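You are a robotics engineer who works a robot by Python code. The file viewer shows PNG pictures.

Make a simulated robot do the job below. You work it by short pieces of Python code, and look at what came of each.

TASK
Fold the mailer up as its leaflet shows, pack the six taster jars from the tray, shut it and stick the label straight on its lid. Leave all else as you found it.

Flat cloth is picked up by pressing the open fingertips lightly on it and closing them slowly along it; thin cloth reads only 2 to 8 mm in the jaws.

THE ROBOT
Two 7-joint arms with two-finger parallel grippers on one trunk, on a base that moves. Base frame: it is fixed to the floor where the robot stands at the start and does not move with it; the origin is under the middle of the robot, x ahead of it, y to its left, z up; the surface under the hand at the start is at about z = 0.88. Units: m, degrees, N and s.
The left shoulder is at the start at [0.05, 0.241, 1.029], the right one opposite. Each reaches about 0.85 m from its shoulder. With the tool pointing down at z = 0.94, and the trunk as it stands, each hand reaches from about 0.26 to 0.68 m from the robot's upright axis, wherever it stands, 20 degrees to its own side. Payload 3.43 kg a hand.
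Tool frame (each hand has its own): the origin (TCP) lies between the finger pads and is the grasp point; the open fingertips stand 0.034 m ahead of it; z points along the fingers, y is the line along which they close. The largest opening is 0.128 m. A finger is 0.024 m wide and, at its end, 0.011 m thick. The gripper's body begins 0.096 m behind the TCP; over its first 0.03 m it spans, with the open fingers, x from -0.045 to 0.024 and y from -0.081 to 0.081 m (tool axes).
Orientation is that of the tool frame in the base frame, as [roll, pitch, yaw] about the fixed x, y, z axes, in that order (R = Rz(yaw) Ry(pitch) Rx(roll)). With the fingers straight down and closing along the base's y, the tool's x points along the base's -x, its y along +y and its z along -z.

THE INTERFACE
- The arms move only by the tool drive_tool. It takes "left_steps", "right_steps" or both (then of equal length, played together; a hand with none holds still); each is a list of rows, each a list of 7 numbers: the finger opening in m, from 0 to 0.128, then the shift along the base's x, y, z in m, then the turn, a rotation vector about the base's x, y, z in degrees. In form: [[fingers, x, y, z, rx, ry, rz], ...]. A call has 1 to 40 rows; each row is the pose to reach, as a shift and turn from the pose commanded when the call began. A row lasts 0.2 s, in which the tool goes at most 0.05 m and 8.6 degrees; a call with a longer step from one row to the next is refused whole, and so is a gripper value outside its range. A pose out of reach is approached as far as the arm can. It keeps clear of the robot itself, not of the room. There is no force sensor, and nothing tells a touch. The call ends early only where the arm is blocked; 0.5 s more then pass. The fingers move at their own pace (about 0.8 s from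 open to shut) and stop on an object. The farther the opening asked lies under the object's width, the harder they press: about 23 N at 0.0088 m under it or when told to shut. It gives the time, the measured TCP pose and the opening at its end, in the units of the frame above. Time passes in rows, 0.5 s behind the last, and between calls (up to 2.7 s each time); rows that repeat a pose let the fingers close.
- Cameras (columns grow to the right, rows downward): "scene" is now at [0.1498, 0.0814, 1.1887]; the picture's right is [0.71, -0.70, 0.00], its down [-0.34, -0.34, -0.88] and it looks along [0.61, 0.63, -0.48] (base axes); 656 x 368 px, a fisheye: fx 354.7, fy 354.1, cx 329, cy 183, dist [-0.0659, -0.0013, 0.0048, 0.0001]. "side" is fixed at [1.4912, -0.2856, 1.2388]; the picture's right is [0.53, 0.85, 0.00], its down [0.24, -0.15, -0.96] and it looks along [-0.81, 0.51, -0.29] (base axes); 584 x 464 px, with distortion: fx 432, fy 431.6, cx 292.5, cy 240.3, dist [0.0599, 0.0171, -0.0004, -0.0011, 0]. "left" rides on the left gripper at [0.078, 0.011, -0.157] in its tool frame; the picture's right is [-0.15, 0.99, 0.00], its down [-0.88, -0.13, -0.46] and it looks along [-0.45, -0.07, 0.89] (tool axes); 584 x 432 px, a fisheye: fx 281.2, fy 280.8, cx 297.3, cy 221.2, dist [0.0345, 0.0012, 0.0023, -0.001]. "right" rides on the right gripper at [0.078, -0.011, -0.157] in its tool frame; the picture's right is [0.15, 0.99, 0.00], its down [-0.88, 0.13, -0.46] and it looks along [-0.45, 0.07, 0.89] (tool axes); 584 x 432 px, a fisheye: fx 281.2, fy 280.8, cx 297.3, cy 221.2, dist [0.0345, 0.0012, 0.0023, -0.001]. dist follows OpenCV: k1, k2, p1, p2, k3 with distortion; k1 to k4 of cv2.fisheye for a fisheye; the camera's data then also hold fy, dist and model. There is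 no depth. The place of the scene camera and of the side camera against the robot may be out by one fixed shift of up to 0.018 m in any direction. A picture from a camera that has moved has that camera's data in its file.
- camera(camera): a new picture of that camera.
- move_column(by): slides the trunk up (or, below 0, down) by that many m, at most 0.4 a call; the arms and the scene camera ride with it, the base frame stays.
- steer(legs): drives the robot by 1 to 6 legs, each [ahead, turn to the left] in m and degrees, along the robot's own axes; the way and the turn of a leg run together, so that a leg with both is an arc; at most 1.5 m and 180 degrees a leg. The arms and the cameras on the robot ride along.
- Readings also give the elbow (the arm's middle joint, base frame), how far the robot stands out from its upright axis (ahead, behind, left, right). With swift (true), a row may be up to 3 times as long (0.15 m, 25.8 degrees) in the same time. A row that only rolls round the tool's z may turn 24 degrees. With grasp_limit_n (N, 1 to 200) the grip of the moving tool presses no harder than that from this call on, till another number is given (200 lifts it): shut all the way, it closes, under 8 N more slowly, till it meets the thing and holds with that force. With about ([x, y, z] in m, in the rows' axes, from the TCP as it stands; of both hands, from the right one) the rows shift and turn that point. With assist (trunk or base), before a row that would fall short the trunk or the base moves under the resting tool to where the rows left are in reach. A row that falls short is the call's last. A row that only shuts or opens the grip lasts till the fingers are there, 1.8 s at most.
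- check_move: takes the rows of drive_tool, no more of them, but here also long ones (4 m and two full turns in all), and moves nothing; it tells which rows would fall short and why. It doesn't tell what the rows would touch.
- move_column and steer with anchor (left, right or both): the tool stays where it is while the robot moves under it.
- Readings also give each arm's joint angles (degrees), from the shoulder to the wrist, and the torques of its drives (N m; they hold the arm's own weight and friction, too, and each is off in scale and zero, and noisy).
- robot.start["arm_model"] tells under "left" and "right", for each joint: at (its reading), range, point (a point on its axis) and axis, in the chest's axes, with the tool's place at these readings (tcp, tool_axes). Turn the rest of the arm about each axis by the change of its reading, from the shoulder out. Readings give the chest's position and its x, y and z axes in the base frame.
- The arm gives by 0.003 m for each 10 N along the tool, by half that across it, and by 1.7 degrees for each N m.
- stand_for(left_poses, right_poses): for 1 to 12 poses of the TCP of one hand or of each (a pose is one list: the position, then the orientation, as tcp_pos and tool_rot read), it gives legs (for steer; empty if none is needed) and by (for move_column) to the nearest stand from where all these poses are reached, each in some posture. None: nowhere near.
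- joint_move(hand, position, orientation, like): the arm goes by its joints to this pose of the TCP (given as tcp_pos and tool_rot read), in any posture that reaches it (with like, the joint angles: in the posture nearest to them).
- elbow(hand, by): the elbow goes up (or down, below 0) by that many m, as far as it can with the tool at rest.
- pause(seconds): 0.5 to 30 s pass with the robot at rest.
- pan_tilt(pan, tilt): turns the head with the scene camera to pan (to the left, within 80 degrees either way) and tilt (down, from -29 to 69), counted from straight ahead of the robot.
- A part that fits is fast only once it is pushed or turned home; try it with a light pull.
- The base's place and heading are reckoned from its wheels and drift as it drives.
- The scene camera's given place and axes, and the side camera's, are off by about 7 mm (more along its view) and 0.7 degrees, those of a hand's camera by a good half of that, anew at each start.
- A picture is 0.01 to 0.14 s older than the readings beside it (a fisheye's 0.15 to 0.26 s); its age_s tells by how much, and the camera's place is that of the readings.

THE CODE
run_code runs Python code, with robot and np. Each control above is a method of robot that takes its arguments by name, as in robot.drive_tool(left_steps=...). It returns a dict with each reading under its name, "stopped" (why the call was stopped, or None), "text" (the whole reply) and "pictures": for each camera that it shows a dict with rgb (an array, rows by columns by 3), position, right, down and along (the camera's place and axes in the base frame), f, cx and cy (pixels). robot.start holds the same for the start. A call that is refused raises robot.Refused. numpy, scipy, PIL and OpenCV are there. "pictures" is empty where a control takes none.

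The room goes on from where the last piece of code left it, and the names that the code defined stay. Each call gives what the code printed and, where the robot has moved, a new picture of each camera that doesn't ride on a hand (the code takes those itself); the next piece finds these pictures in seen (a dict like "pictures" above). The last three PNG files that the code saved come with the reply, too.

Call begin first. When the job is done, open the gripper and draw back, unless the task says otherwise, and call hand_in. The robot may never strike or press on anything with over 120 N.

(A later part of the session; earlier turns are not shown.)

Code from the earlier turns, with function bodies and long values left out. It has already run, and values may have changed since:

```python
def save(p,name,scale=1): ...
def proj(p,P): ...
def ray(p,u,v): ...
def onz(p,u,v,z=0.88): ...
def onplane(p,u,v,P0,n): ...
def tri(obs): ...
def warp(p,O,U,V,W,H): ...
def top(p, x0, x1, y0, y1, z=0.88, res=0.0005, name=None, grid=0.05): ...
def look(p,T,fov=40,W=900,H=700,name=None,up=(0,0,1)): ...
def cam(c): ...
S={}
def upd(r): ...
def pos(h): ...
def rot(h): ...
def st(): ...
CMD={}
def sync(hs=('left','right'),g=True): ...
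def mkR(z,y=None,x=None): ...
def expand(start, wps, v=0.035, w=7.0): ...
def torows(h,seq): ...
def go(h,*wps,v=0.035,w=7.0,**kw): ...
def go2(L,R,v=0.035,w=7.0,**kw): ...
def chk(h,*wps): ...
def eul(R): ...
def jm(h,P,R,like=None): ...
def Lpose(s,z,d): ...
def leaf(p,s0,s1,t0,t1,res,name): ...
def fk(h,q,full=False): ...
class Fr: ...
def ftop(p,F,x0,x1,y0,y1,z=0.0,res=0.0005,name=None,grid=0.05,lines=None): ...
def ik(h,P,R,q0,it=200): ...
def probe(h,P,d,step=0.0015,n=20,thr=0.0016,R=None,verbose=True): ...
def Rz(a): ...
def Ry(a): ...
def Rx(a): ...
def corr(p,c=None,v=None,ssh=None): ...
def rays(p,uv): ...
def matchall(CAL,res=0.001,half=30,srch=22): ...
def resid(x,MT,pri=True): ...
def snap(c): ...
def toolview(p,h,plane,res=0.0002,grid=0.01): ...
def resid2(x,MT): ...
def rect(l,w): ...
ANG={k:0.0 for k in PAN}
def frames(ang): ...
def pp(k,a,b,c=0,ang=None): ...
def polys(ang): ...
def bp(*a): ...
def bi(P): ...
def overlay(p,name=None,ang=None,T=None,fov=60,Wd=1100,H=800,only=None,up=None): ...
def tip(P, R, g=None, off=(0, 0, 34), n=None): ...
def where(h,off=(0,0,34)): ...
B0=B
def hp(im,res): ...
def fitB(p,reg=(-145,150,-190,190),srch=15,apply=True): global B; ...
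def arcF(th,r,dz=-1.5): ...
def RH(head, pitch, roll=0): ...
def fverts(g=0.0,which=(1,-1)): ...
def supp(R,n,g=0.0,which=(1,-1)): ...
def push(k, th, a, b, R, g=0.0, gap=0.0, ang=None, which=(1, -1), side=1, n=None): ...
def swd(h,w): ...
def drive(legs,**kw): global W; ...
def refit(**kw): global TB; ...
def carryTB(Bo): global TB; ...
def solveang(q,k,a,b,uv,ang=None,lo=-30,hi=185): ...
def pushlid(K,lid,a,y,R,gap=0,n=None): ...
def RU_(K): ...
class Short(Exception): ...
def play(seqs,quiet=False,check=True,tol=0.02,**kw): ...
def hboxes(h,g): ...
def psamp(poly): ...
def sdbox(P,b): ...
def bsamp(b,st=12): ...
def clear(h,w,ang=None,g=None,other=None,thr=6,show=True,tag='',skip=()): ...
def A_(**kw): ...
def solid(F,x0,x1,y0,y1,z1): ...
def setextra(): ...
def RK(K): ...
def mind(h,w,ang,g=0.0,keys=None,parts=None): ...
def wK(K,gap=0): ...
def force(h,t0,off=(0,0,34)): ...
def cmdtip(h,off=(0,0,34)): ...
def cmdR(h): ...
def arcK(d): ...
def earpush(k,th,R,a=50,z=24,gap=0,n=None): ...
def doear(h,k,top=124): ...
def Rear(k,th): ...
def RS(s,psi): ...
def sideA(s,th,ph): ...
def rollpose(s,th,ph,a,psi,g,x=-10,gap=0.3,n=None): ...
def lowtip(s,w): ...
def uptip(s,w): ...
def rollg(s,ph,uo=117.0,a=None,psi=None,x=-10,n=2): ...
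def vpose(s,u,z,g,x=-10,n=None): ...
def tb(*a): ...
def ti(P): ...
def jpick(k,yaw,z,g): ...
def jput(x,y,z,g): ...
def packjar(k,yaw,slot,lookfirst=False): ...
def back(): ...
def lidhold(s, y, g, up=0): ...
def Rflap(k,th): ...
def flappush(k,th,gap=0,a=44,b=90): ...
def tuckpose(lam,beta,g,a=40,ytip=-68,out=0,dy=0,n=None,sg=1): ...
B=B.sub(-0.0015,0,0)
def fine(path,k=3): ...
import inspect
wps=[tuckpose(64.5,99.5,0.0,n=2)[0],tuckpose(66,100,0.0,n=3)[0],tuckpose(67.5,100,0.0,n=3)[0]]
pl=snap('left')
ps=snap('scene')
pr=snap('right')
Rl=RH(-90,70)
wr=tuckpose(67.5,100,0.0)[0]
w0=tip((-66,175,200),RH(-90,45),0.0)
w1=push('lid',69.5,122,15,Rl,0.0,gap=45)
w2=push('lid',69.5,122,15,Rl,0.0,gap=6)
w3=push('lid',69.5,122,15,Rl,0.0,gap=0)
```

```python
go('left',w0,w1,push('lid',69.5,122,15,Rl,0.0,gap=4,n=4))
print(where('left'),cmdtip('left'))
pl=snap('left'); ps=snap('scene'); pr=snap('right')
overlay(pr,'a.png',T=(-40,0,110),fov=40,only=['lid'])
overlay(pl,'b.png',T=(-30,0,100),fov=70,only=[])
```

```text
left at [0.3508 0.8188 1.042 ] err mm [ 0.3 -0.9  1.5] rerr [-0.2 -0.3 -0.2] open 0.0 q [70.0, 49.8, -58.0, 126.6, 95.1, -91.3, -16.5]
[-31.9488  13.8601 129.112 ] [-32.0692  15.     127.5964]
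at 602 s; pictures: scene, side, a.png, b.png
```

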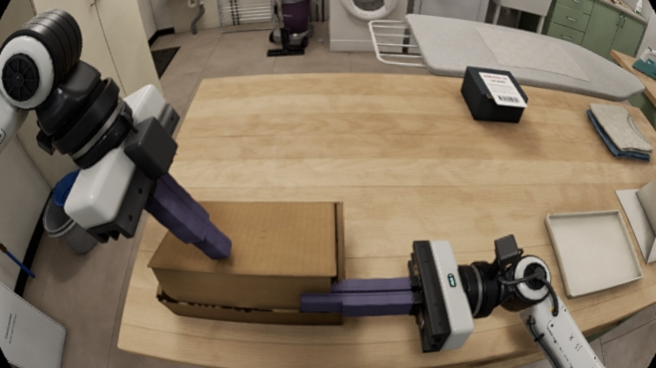

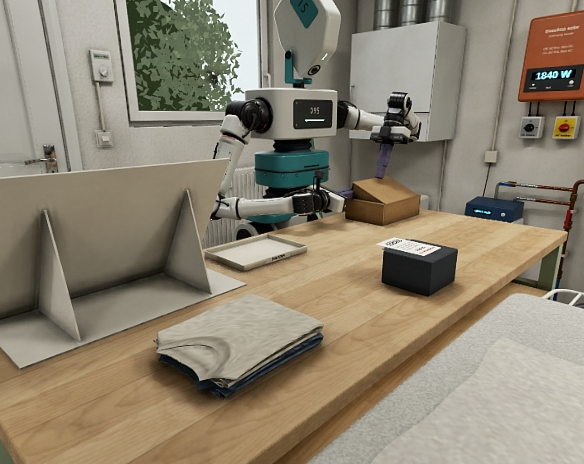

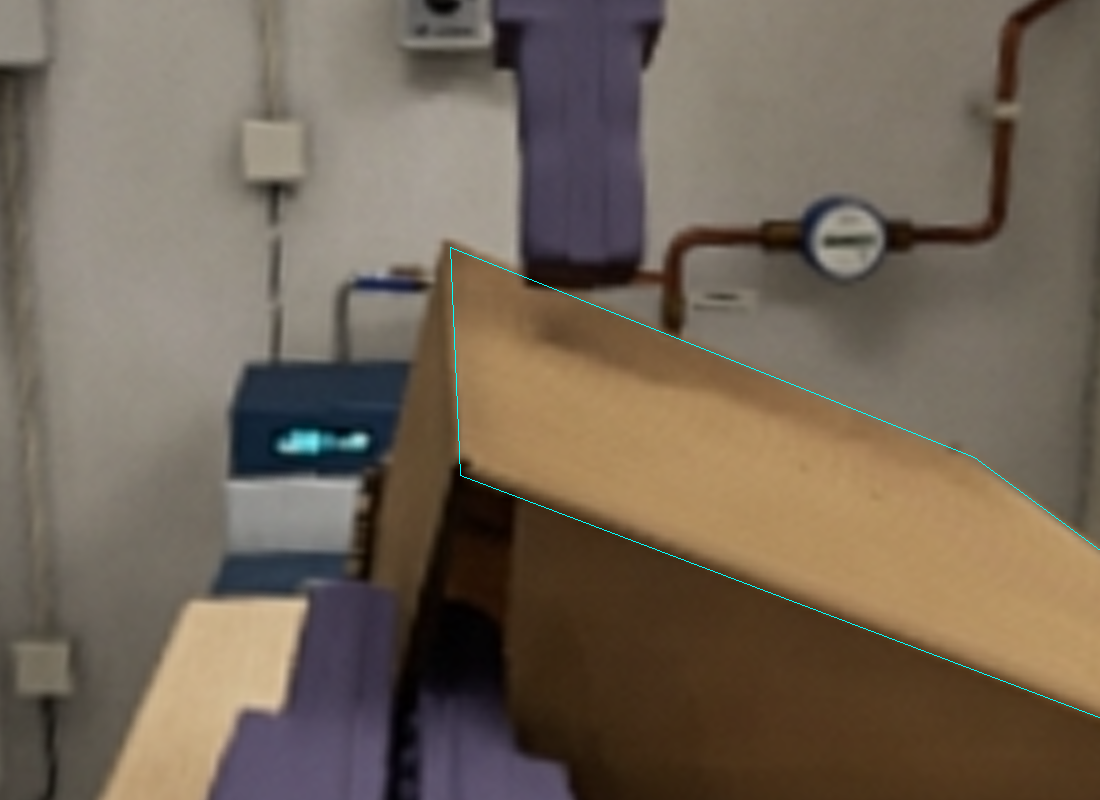

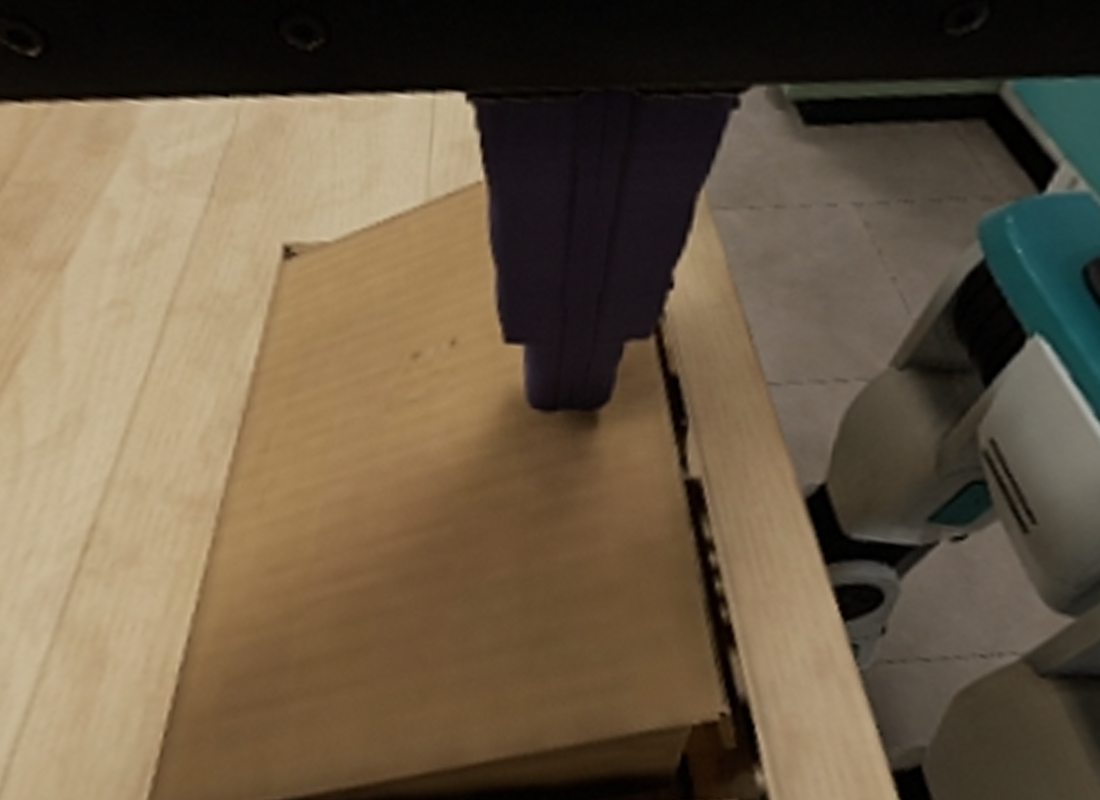

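```python
go('left',push('lid',69.5,122,15,Rl,0.0,gap=-1.8,n=4))
print(where('left'),cmdtip('left'))
w=tuckpose(67.0,100,0.007,out=2,n=4)[0]
go('right',w)
print(where('right'),cmdtip('right'))
pl=snap('left'); pr=snap('right')
overlay(pr,'a.png',T=(-40,0,100),fov=45,only=['lid'])
overlay(pl,'b.png',T=(-60,0,80),fov=50,only=[])
```

```text
left at [0.3488 0.8175 1.0389] err mm [ 0.5 -1.7  3.7] rerr [-0.2 -0.3 -0.2] open 0.0 q [69.5, 50.0, -58.2, 127.1, 94.6, -90.9, -16.4]
[-34.2106  13.1024 126.012 ] [-34.2887  15.     122.2379]
right at [0.3496 0.6852 0.97  ] err mm [ 1.1 -1.1  1.3] rerr [ 0.5 -0.3 -0.1] open 0.0068 q [-2.2, 30.0, -23.5, 113.2, -67.5, 58.5, -69.3]
[-66.54   -69.3859  89.233 ] [-67.3914 -68.      87.6983]
at 604 s; pictures: scene, side, a.png, b.png
```

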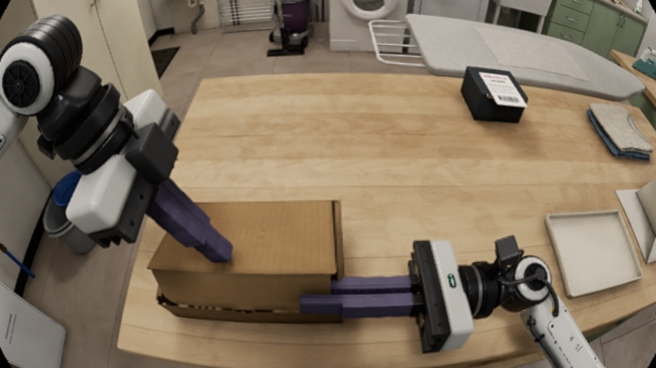

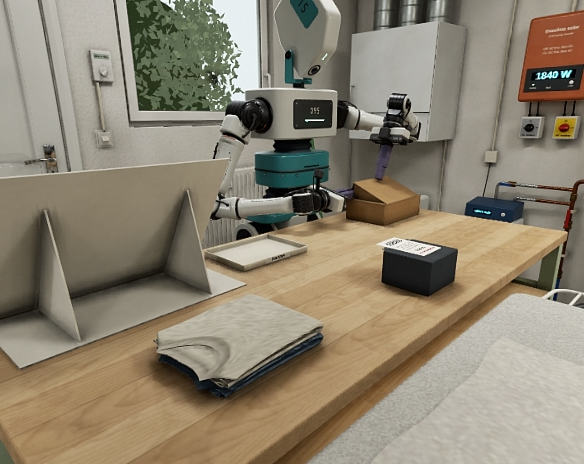

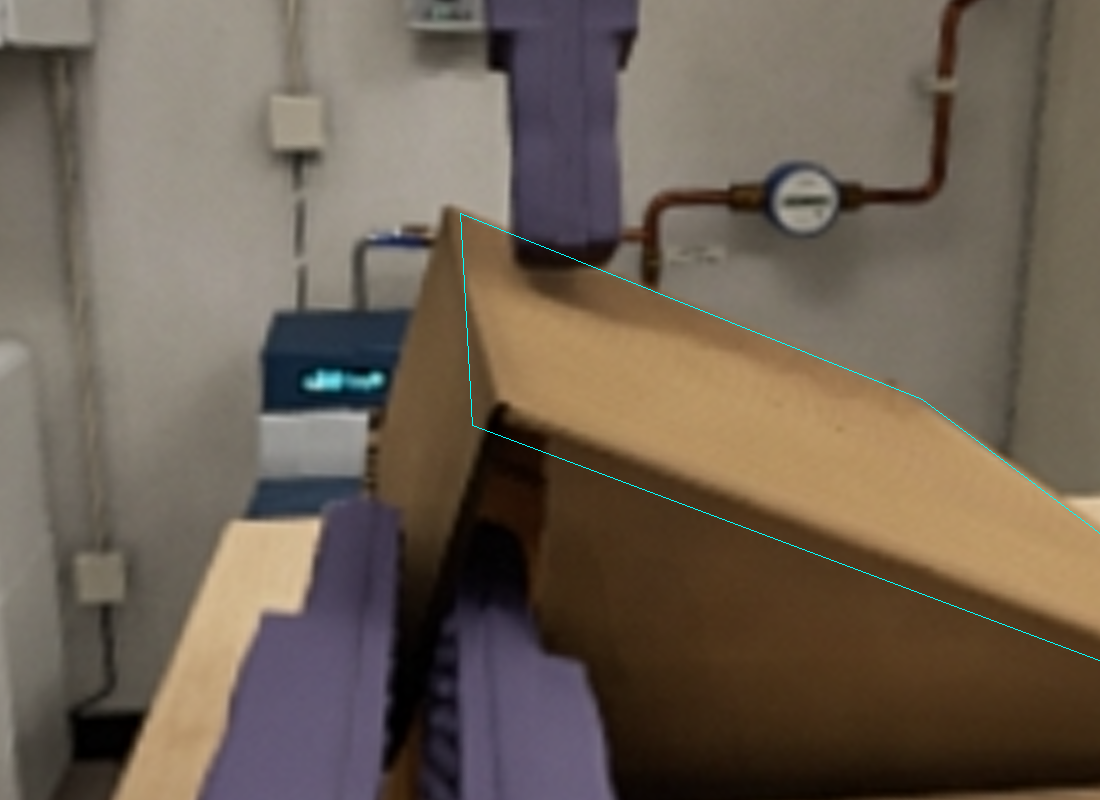

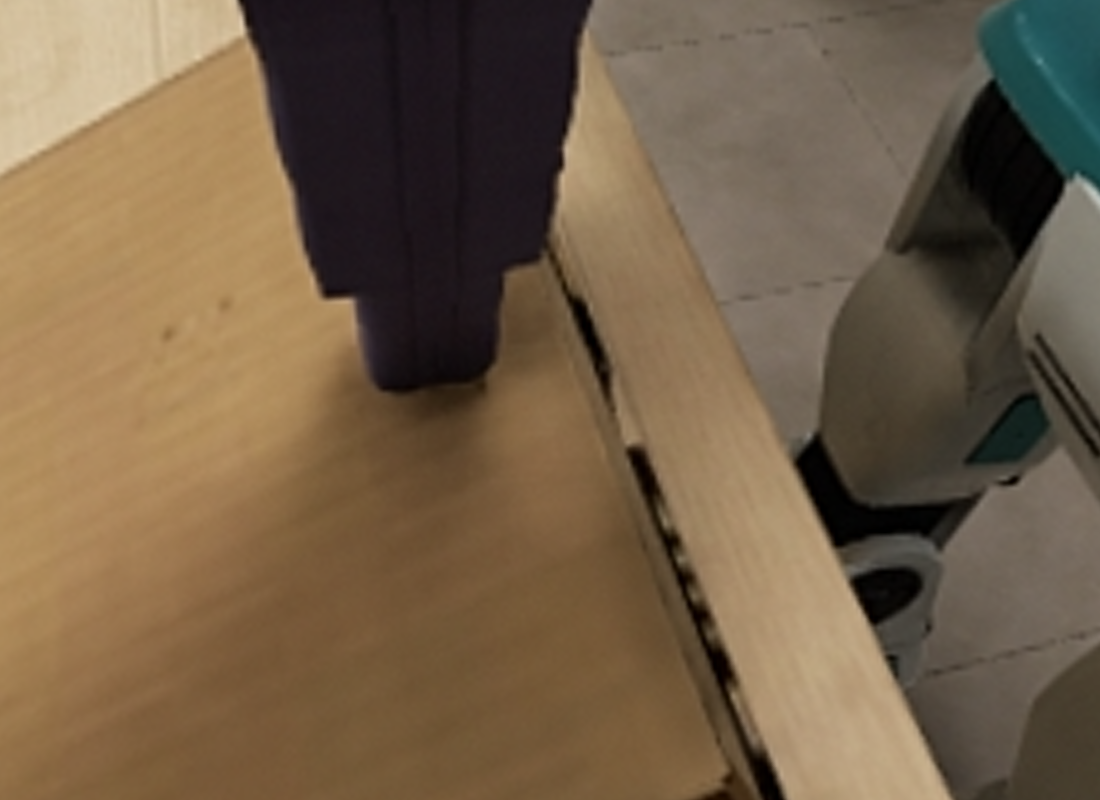

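```python
go('left',push('lid',69.5,122,15,Rl,0.0,gap=-3.8,n=3))
print(where('left'),cmdtip('left'))
ps=snap('scene'); pr=snap('right')
overlay(ps,'a.png',T=(-50,0,70),fov=45,only=[])
overlay(pr,'b.png',T=(-40,0,100),fov=45,only=['lid'])
```

```text
left at [0.3468 0.8182 1.0386] err mm [-0.8 -0.8  5.3] rerr [-0.2 -0.4 -0.2] open 0.0 q [69.3, 50.2, -58.2, 127.4, 94.4, -90.7, -16.4]
[-35.8529  14.2806 125.7126] [-35.0541  15.     120.3901]
at 605 s; pictures: scene, side, a.png, b.png
```

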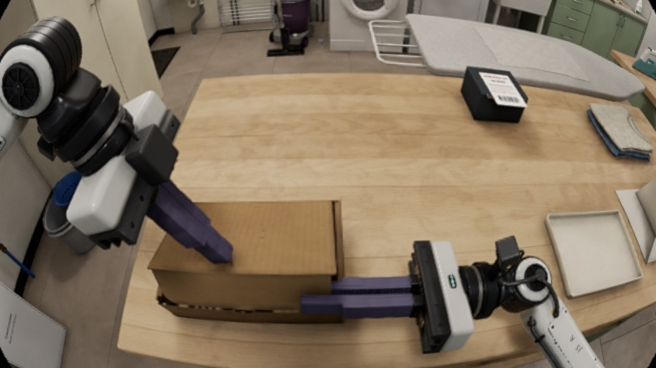

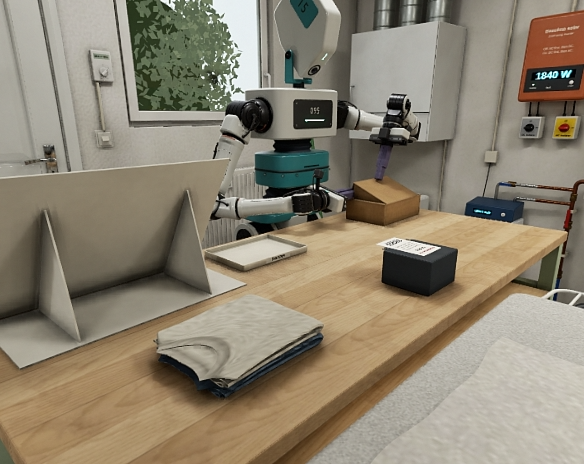

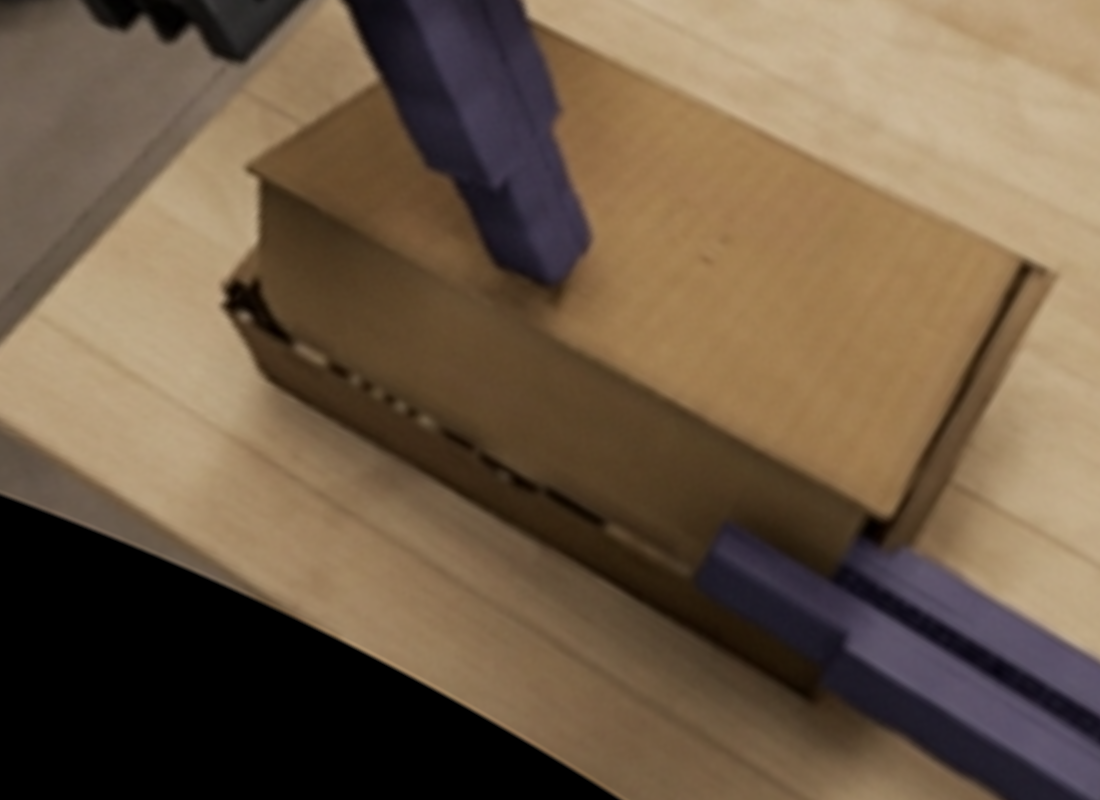

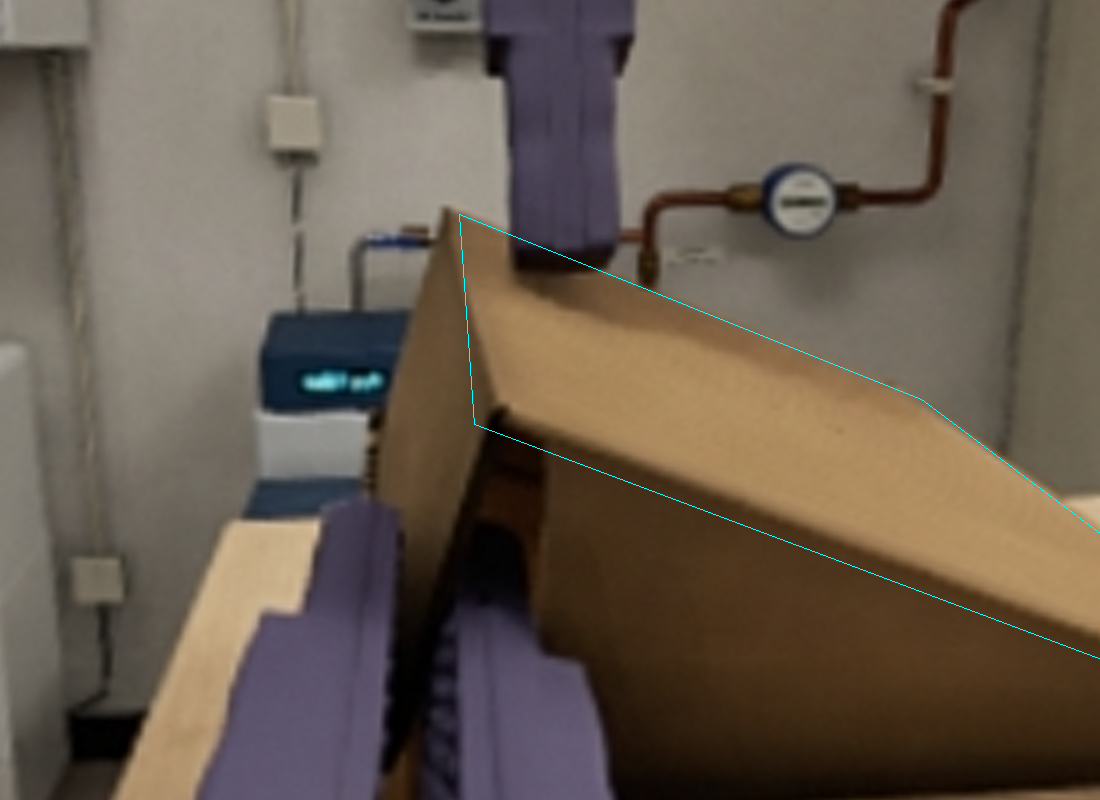

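```python
go('right',tuckpose(67.0,100,0.007,out=3.2,dy=-3,n=2)[0],tuckpose(67.0,100,0.007,out=3.2,dy=-25,n=5)[0],tuckpose(67.0,100,0.007,out=3.2,dy=-60,n=5)[0],tuckpose(66.0,100,0.007,out=3.2,dy=-110,n=3)[0])
print(where('left'),cmdtip('left'))
ps=snap('scene'); pr=snap('right')
overlay(ps,'a.png',T=(-50,0,70),fov=45,only=[])
overlay(pr,'b.png',T=(-20,-50,80),fov=50,only=['lid','R','F'])
```

```text
right at [0.3749 0.5791 0.9722] err mm [-0.4 -0.5  0.7] rerr [ 0.3  0.1 -0.2] open 0.0062 q [-10.2, 40.6, -8.5, 110.7, -52.6, 69.8, -75.4]
[-35.5871  13.8799 122.171 ] [-35.0541  15.     120.3901]
at 609 s; pictures: scene, side, a.png, b.png
```

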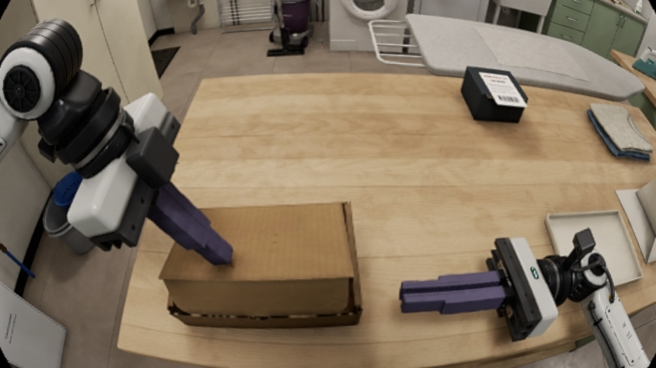

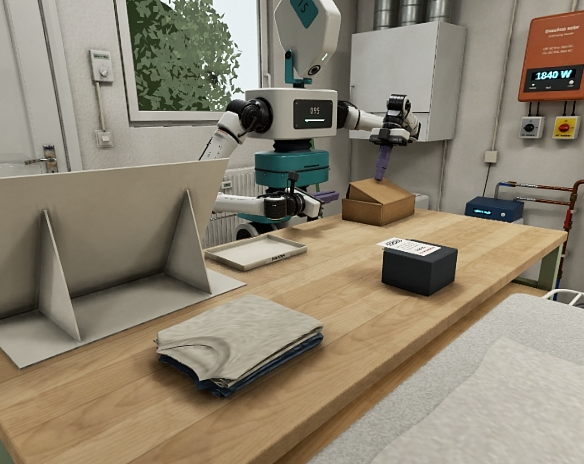

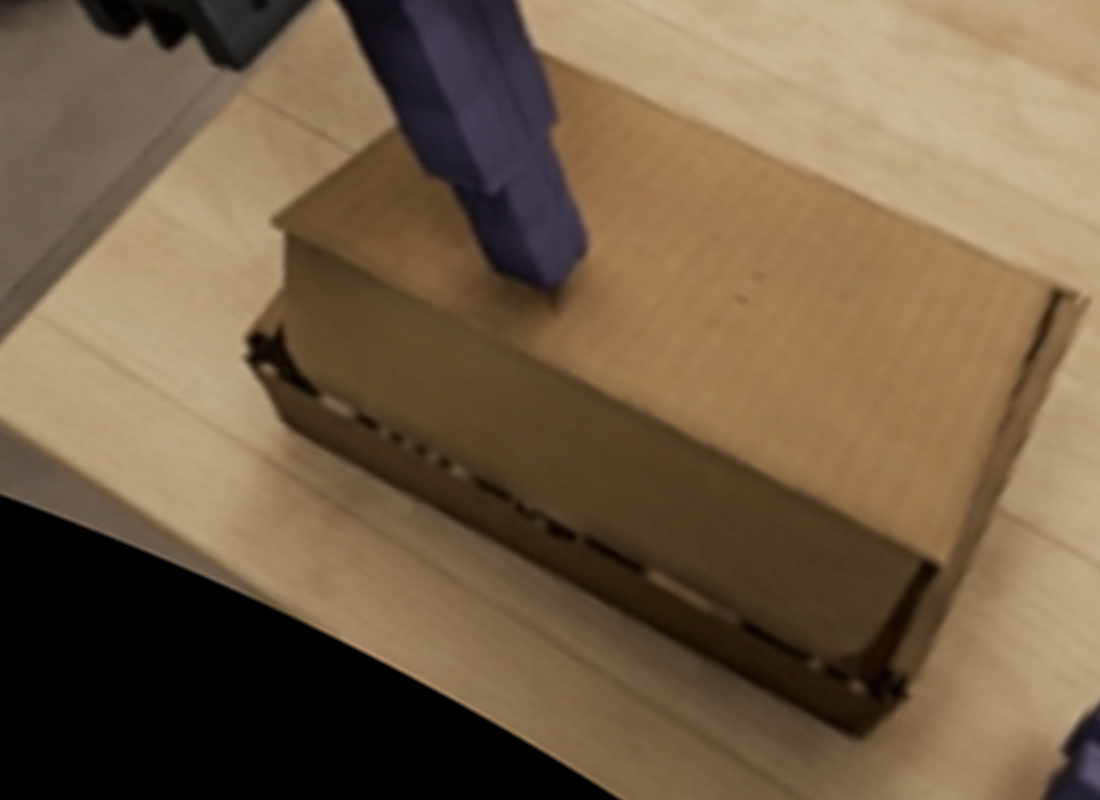

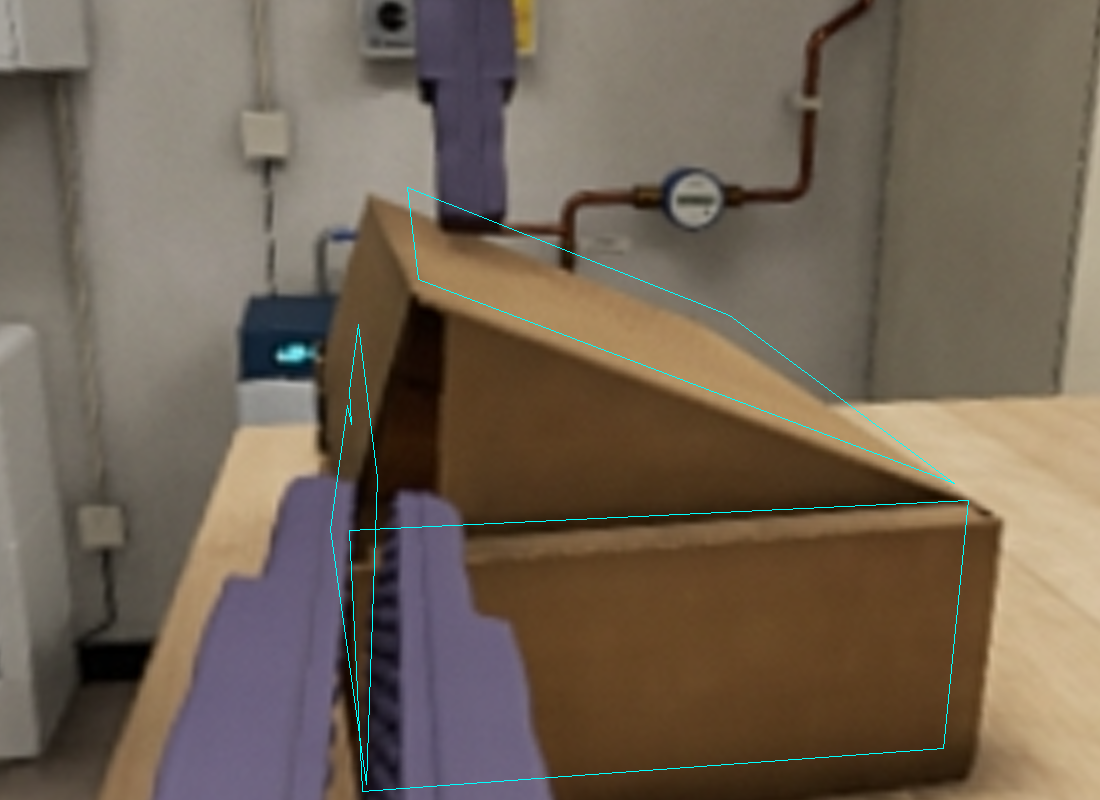

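```python
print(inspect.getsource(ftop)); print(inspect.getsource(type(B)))
B0=B
B=B0.sub(-6,-13,3.0)
ANG['lid']=70.5
overlay(ps,'a.png',T=(-20,0,70),fov=50,only=['lid','F','R','T'])
overlay(pr,'b.png',T=(-20,-50,80),fov=50,only=['lid','R','F'])
pl=snap('left')
overlay(pl,'c.png',T=(-20,20,80),fov=80,only=['lid','L','F'])
```

```text
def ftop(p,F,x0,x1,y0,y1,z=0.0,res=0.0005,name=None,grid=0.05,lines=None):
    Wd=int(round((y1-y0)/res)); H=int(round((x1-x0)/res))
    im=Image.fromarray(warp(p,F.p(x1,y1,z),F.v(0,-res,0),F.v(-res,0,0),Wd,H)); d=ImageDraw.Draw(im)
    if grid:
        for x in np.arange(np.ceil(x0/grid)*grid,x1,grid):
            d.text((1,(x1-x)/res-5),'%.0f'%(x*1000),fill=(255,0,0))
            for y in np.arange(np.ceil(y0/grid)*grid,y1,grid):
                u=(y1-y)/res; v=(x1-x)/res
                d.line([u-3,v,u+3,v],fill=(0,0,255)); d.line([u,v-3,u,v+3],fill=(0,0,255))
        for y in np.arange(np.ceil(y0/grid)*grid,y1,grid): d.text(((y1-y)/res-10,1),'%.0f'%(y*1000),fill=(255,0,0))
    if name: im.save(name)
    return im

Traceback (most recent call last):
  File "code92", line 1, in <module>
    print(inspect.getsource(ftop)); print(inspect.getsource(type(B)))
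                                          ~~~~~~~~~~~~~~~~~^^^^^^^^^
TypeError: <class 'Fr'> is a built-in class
at 609 s; pictures: none, as the robot has not moved
```

```python
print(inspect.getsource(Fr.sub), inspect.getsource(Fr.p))
B0=B
B=B0.sub(-0.006,-0.013,3.0)
print(bi(B0.p(0,0,0)))
ANG['lid']=70.5
overlay(ps,'a.png',T=(-20,0,70),fov=50,only=['lid','F','R','T'])
overlay(pr,'b.png',T=(-20,-50,80),fov=50,only=['lid','R','F'])
pl=snap('left')
overlay(pl,'c.png',T=(-20,20,80),fov=80,only=['lid','L','F'])
```

```text
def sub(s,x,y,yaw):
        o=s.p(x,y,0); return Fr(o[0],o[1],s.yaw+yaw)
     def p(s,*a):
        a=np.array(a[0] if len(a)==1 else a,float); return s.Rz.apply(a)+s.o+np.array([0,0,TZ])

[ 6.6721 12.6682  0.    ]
at 609 s; pictures: a.png, b.png, c.png
```

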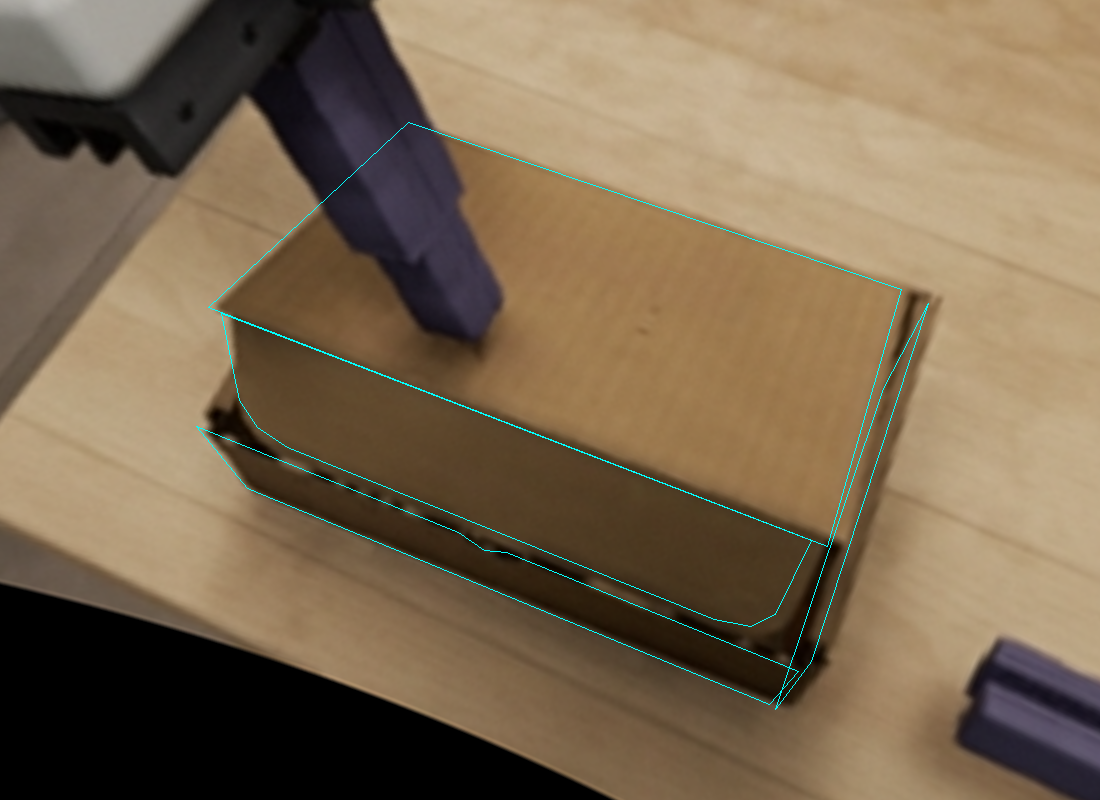

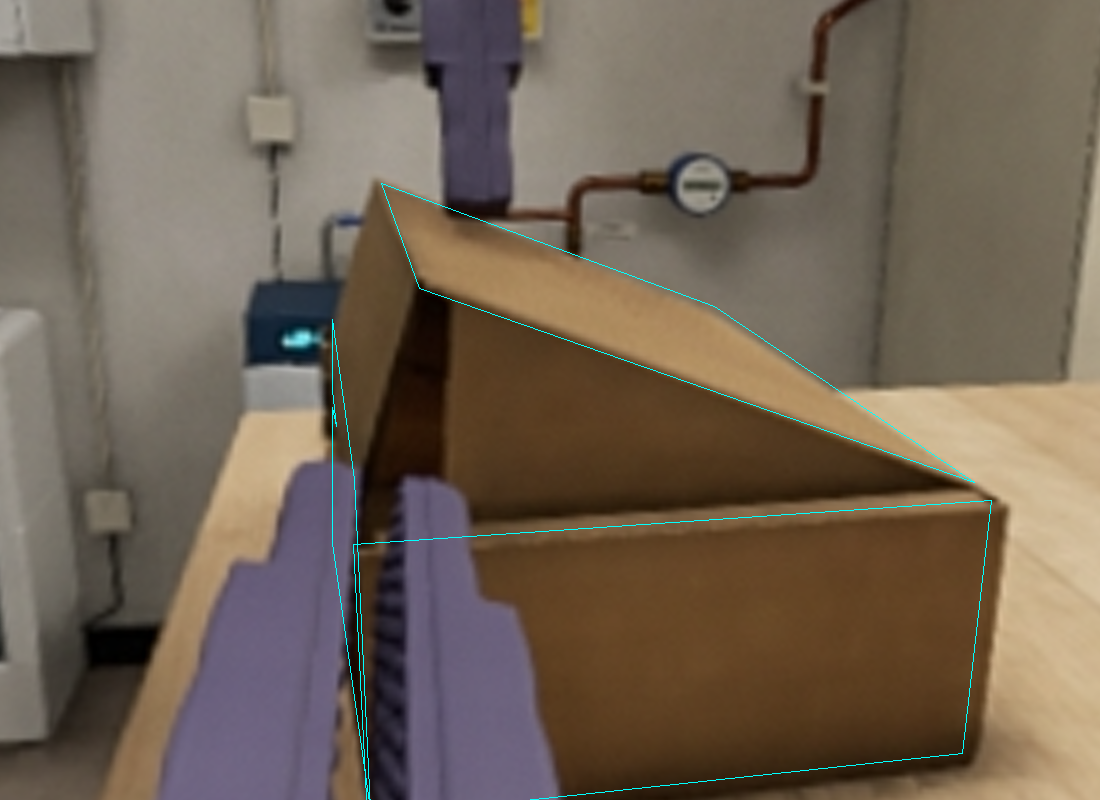

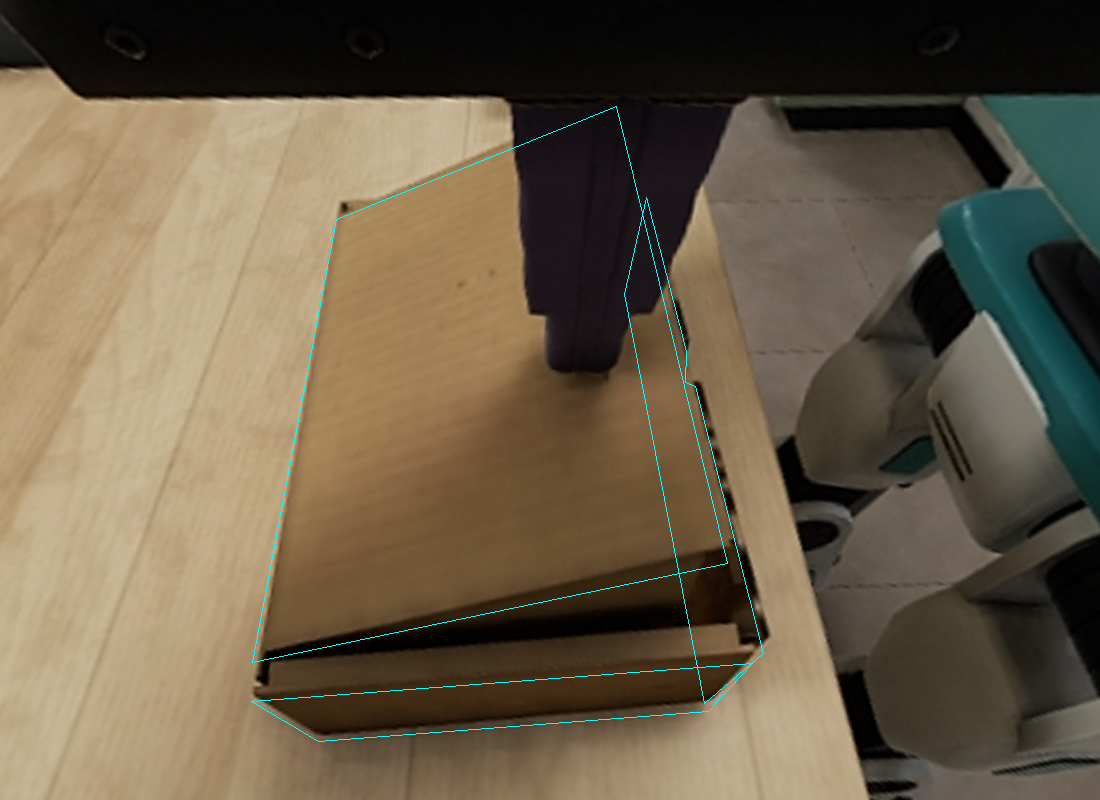

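```python
B=B.sub(0,-0.0035,0)
Rl2=cmdR('left')
print(where('left'),cmdtip('left'))
# find a,b,th matching the present commanded pose
from scipy.optimize import least_squares
f=lambda x:(push('lid',x[0],x[1],x[2],Rl2,0.0,gap=-1.5)[0]-CMD['left'][0])*1000
r=least_squares(f,[70,120,30]); print(r.x,r.fun)
th0,a0,b0=r.x
t0=list(S['left_joint torques'])
go('left',*[push('lid',th,a0,b0,Rl2,0.0,gap=-1.5,n=2) for th in (73,76,79,82)])
ANG['lid']=82
print(where('left'),cmdtip('left'),force('left',t0))
ps=snap('scene'); pr=snap('right')
overlay(ps,'a.png',T=(-20,0,70),fov=50,only=[])
overlay(pr,'b.png',T=(-20,-50,70),fov=50,only=['lid','R'])
```

```text
[-28.1398  31.8915 122.171 ] [-27.5489  32.9822 120.3901]
[ 69.118  115.1097  32.9822] [-0. -0. -0.]
left at [0.3381 0.8148 1.0089] err mm [-1.  -1.5  1.3] rerr [-0.  -0.3 -0.2] open 0.0 q [65.4, 51.6, -60.1, 129.8, 90.3, -87.8, -16.5]
[-37.7568  31.7943  95.9712] [-36.4147  32.9822  94.6999] (array([ 1.8, -2.2,  0.8]), array([-0.25,  0.43,  0.14,  0.25, -0.05,  0.52, -0.02]))
at 610 s; pictures: scene, side, a.png, b.png
```

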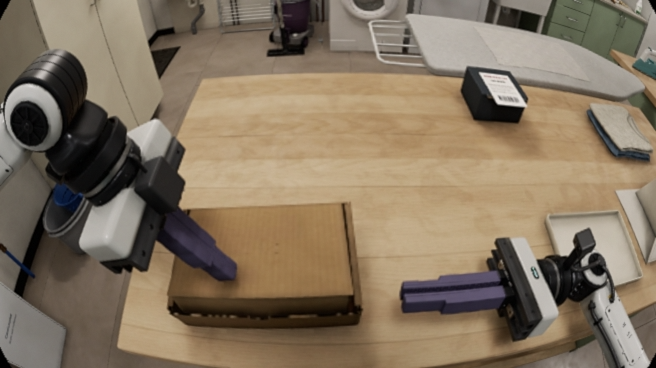

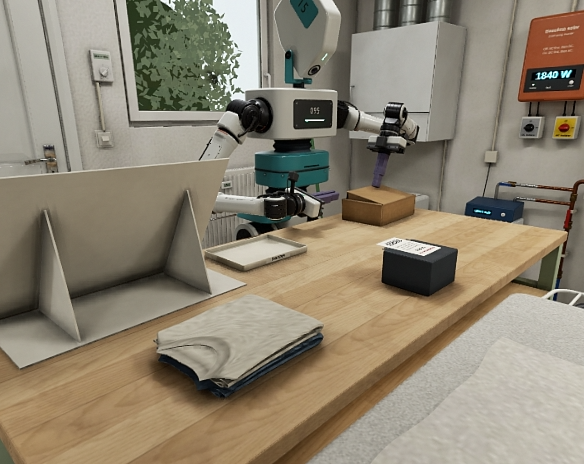

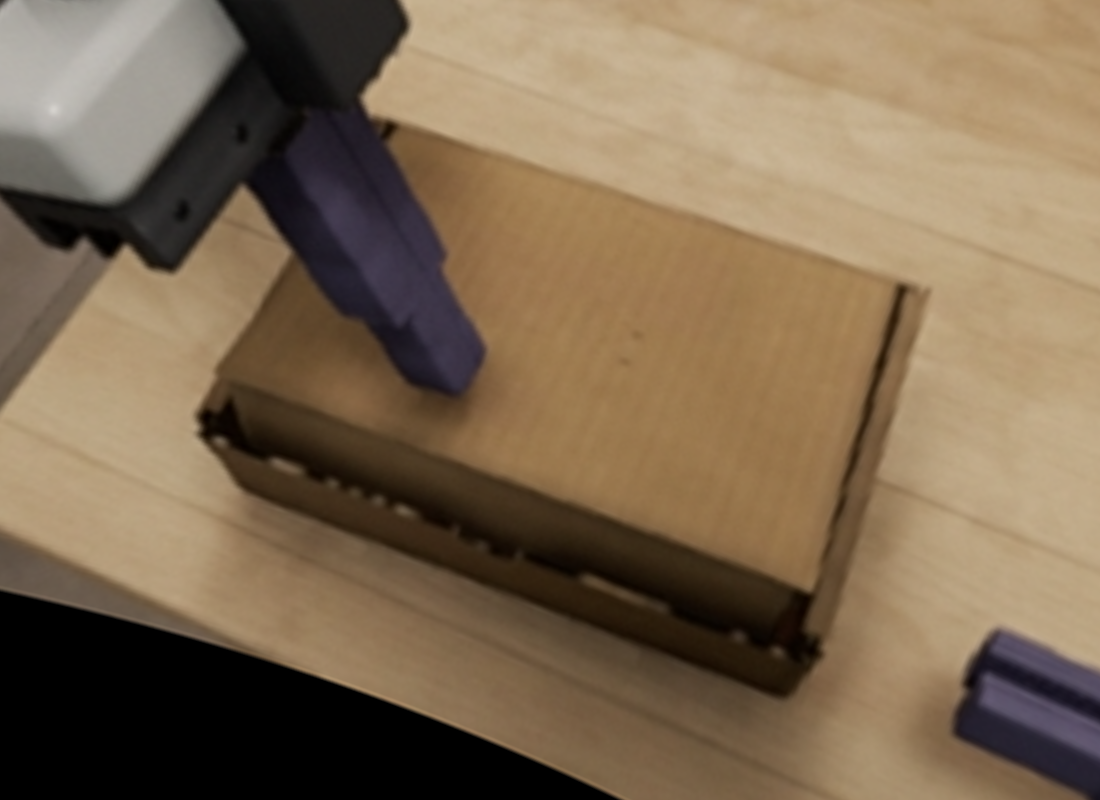

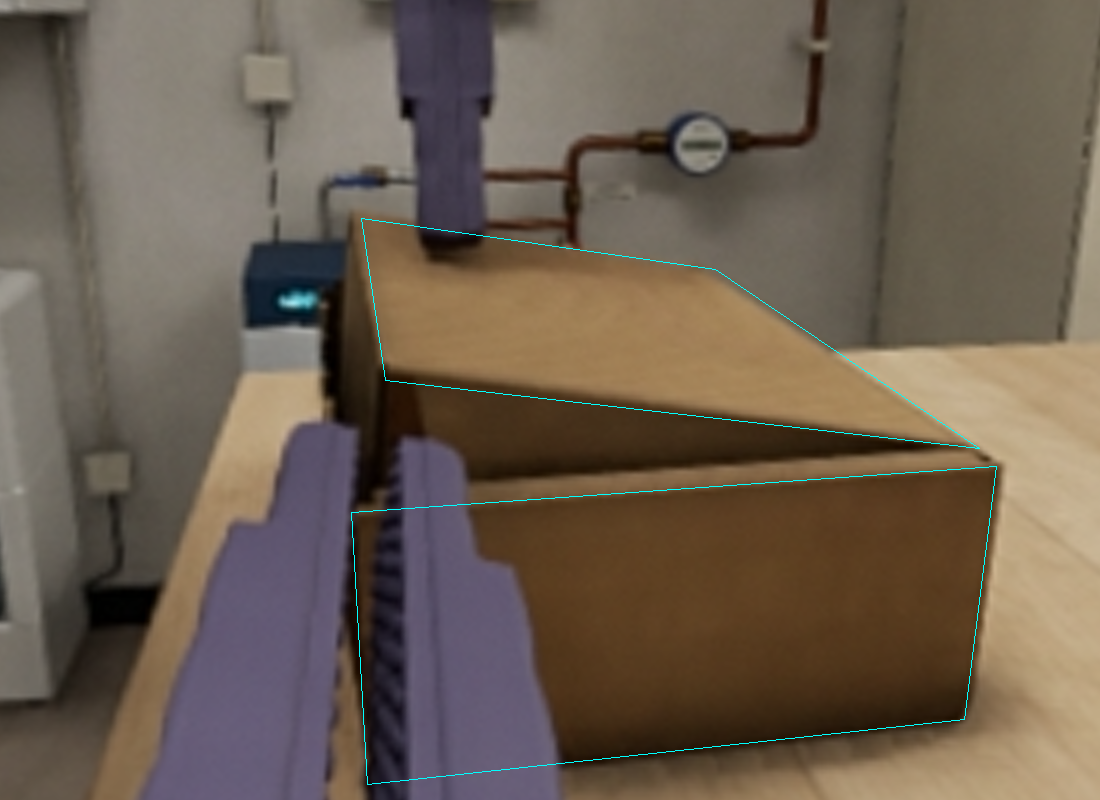

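```python
go('left',*[push('lid',th,a0,b0,Rl2,0.0,gap=-1.5,n=2) for th in (85,88,90,92)])
ANG['lid']=92; ANG['T']=90
print(where('left'),cmdtip('left'),force('left',t0))
go('left',push('lid',92,a0,b0,Rl2,0.0,gap=-4,n=3))
print(where('left'),cmdtip('left'),force('left',t0))
ps=snap('scene'); pr=snap('right')
overlay(ps,'a.png',T=(-20,0,70),fov=50,only=[])
overlay(pr,'b.png',T=(-20,-50,70),fov=50,only=[])
```

```text
left at [0.336  0.8142 0.9878] err mm [-0.7 -1.3  1.3] rerr [-0.1 -0.2 -0.2] open 0.0 q [62.5, 52.3, -61.7, 130.4, 86.9, -85.6, -17.4]
[-39.9993  31.8571  74.871 ] [-39.0016  32.9822  73.5622] (array([ 1.6, -2.3,  0.9]), array([-0.48,  0.6 ,  0.31,  0.45, -0.23,  0.72, -0.03]))
left at [0.3359 0.8153 0.9863] err mm [-0.8 -0.2  2.3] rerr [-0.1 -0.2 -0.2] open 0.0 q [62.3, 52.3, -61.8, 130.4, 86.6, -85.5, -17.5]
[-39.7638  32.9362  73.371 ] [-39.0016  32.9822  71.0622] (array([ 1.6, -2.6,  0.7]), array([-0.47,  0.62,  0.28,  0.47, -0.25,  0.75, -0.04]))
at 613 s; pictures: scene, side, a.png, b.png
```

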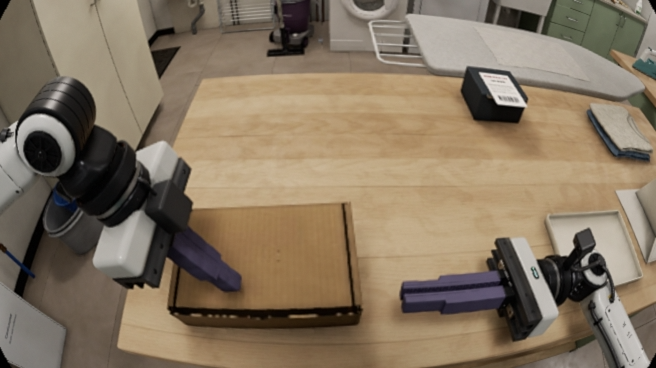

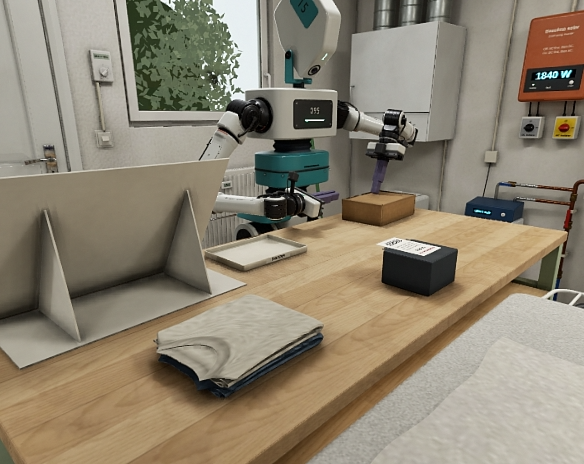

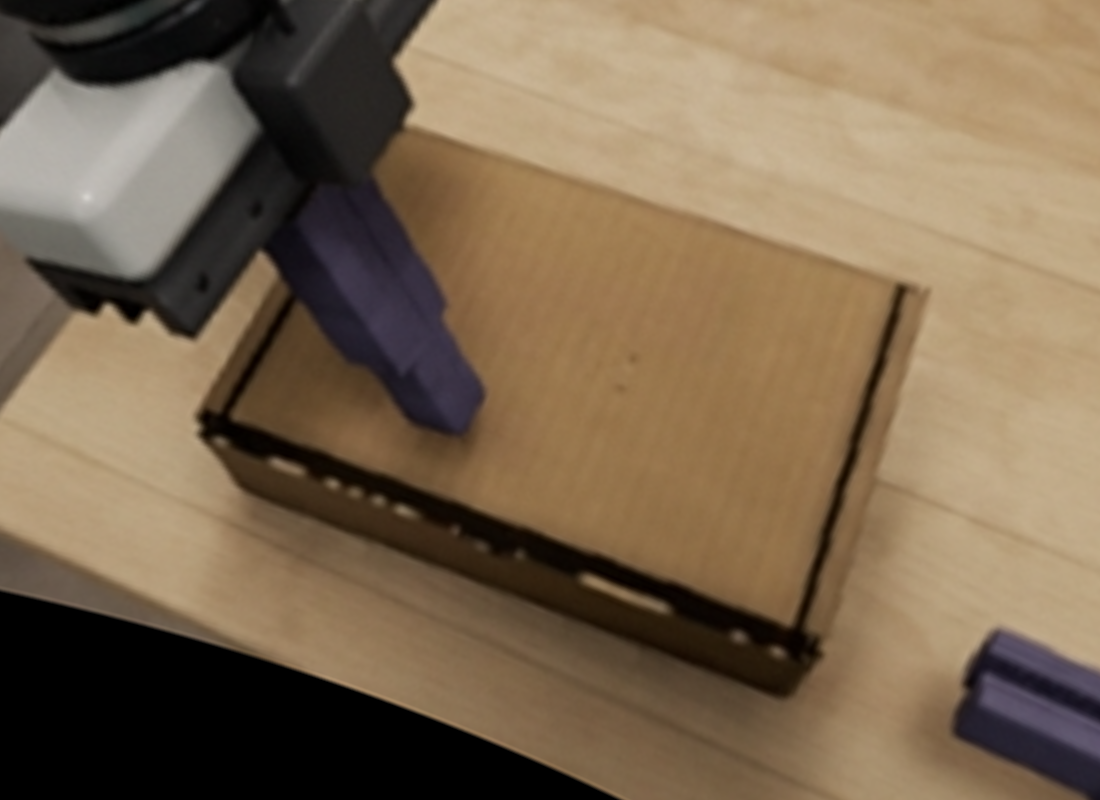

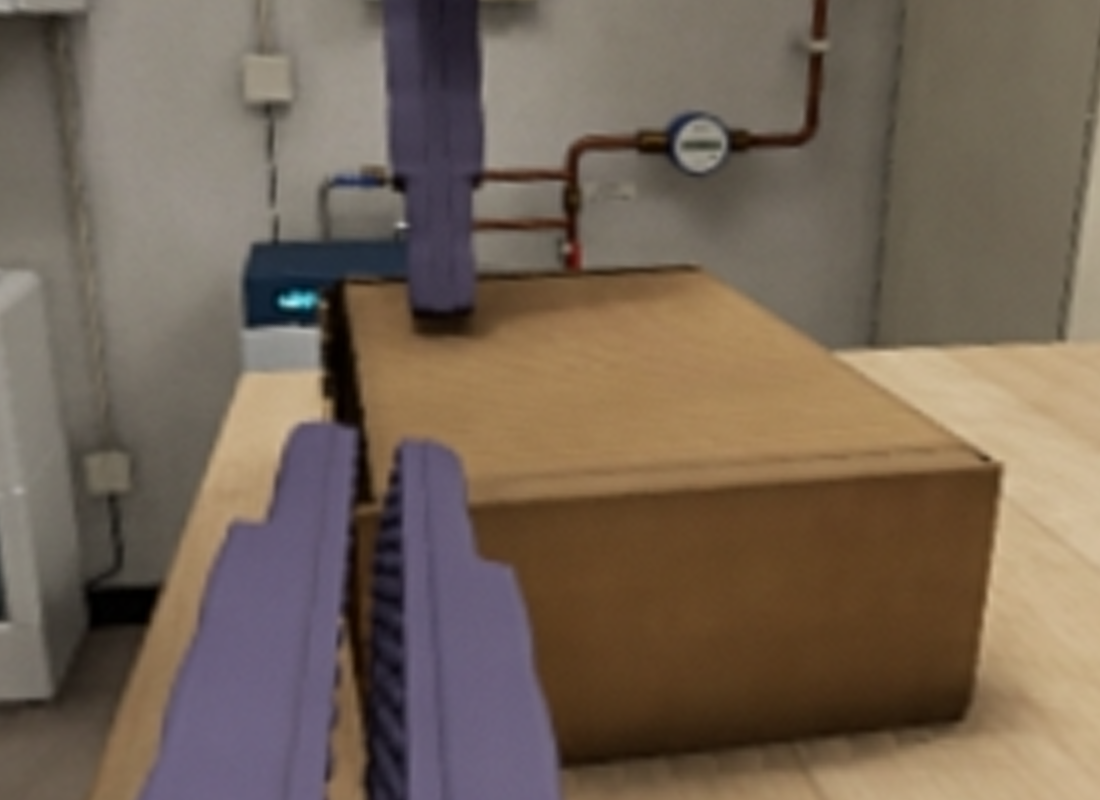

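```python
go('left',push('lid',92,a0,b0,Rl2,0.0,gap=-7.5,n=3))
print(where('left'),cmdtip('left'),force('left',t0))
pr=snap('right'); overlay(pr,'a.png',T=(-20,-50,70),fov=50,only=[])
go('left',push('lid',92,a0,b0,Rl2,0.0,gap=5,n=5),push('lid',92,a0,b0,Rl2,0.0,gap=40,n=3))
robot.pause(seconds=2)
ps=snap('scene'); pr=snap('right')
overlay(ps,'b.png',T=(-20,0,70),fov=50,only=[])
overlay(pr,'c.png',T=(-20,-50,70),fov=50,only=[])
```

```text
left at [0.3358 0.8143 0.9857] err mm [-0.9 -1.2  5.2] rerr [-0.1 -0.2 -0.2] open 0.0 q [62.0, 52.4, -62.0, 130.3, 86.3, -85.2, -17.6]
[-40.16    32.0126  72.771 ] [-39.0016  32.9822  67.5622] (array([ 1.4, -2.1,  4.2]), array([-0.57,  0.68,  0.36,  0.54, -0.31,  0.82, -0.06]))
left at [0.3352 0.8136 1.0296] err mm [-1.5 -1.9  1.6] rerr [-0.1 -0.2 -0.2] open 0.0 q [67.6, 51.0, -58.1, 130.0, 93.4, -90.1, -15.0]
at 618 s; pictures: scene, side, a.png, b.png, c.png
```

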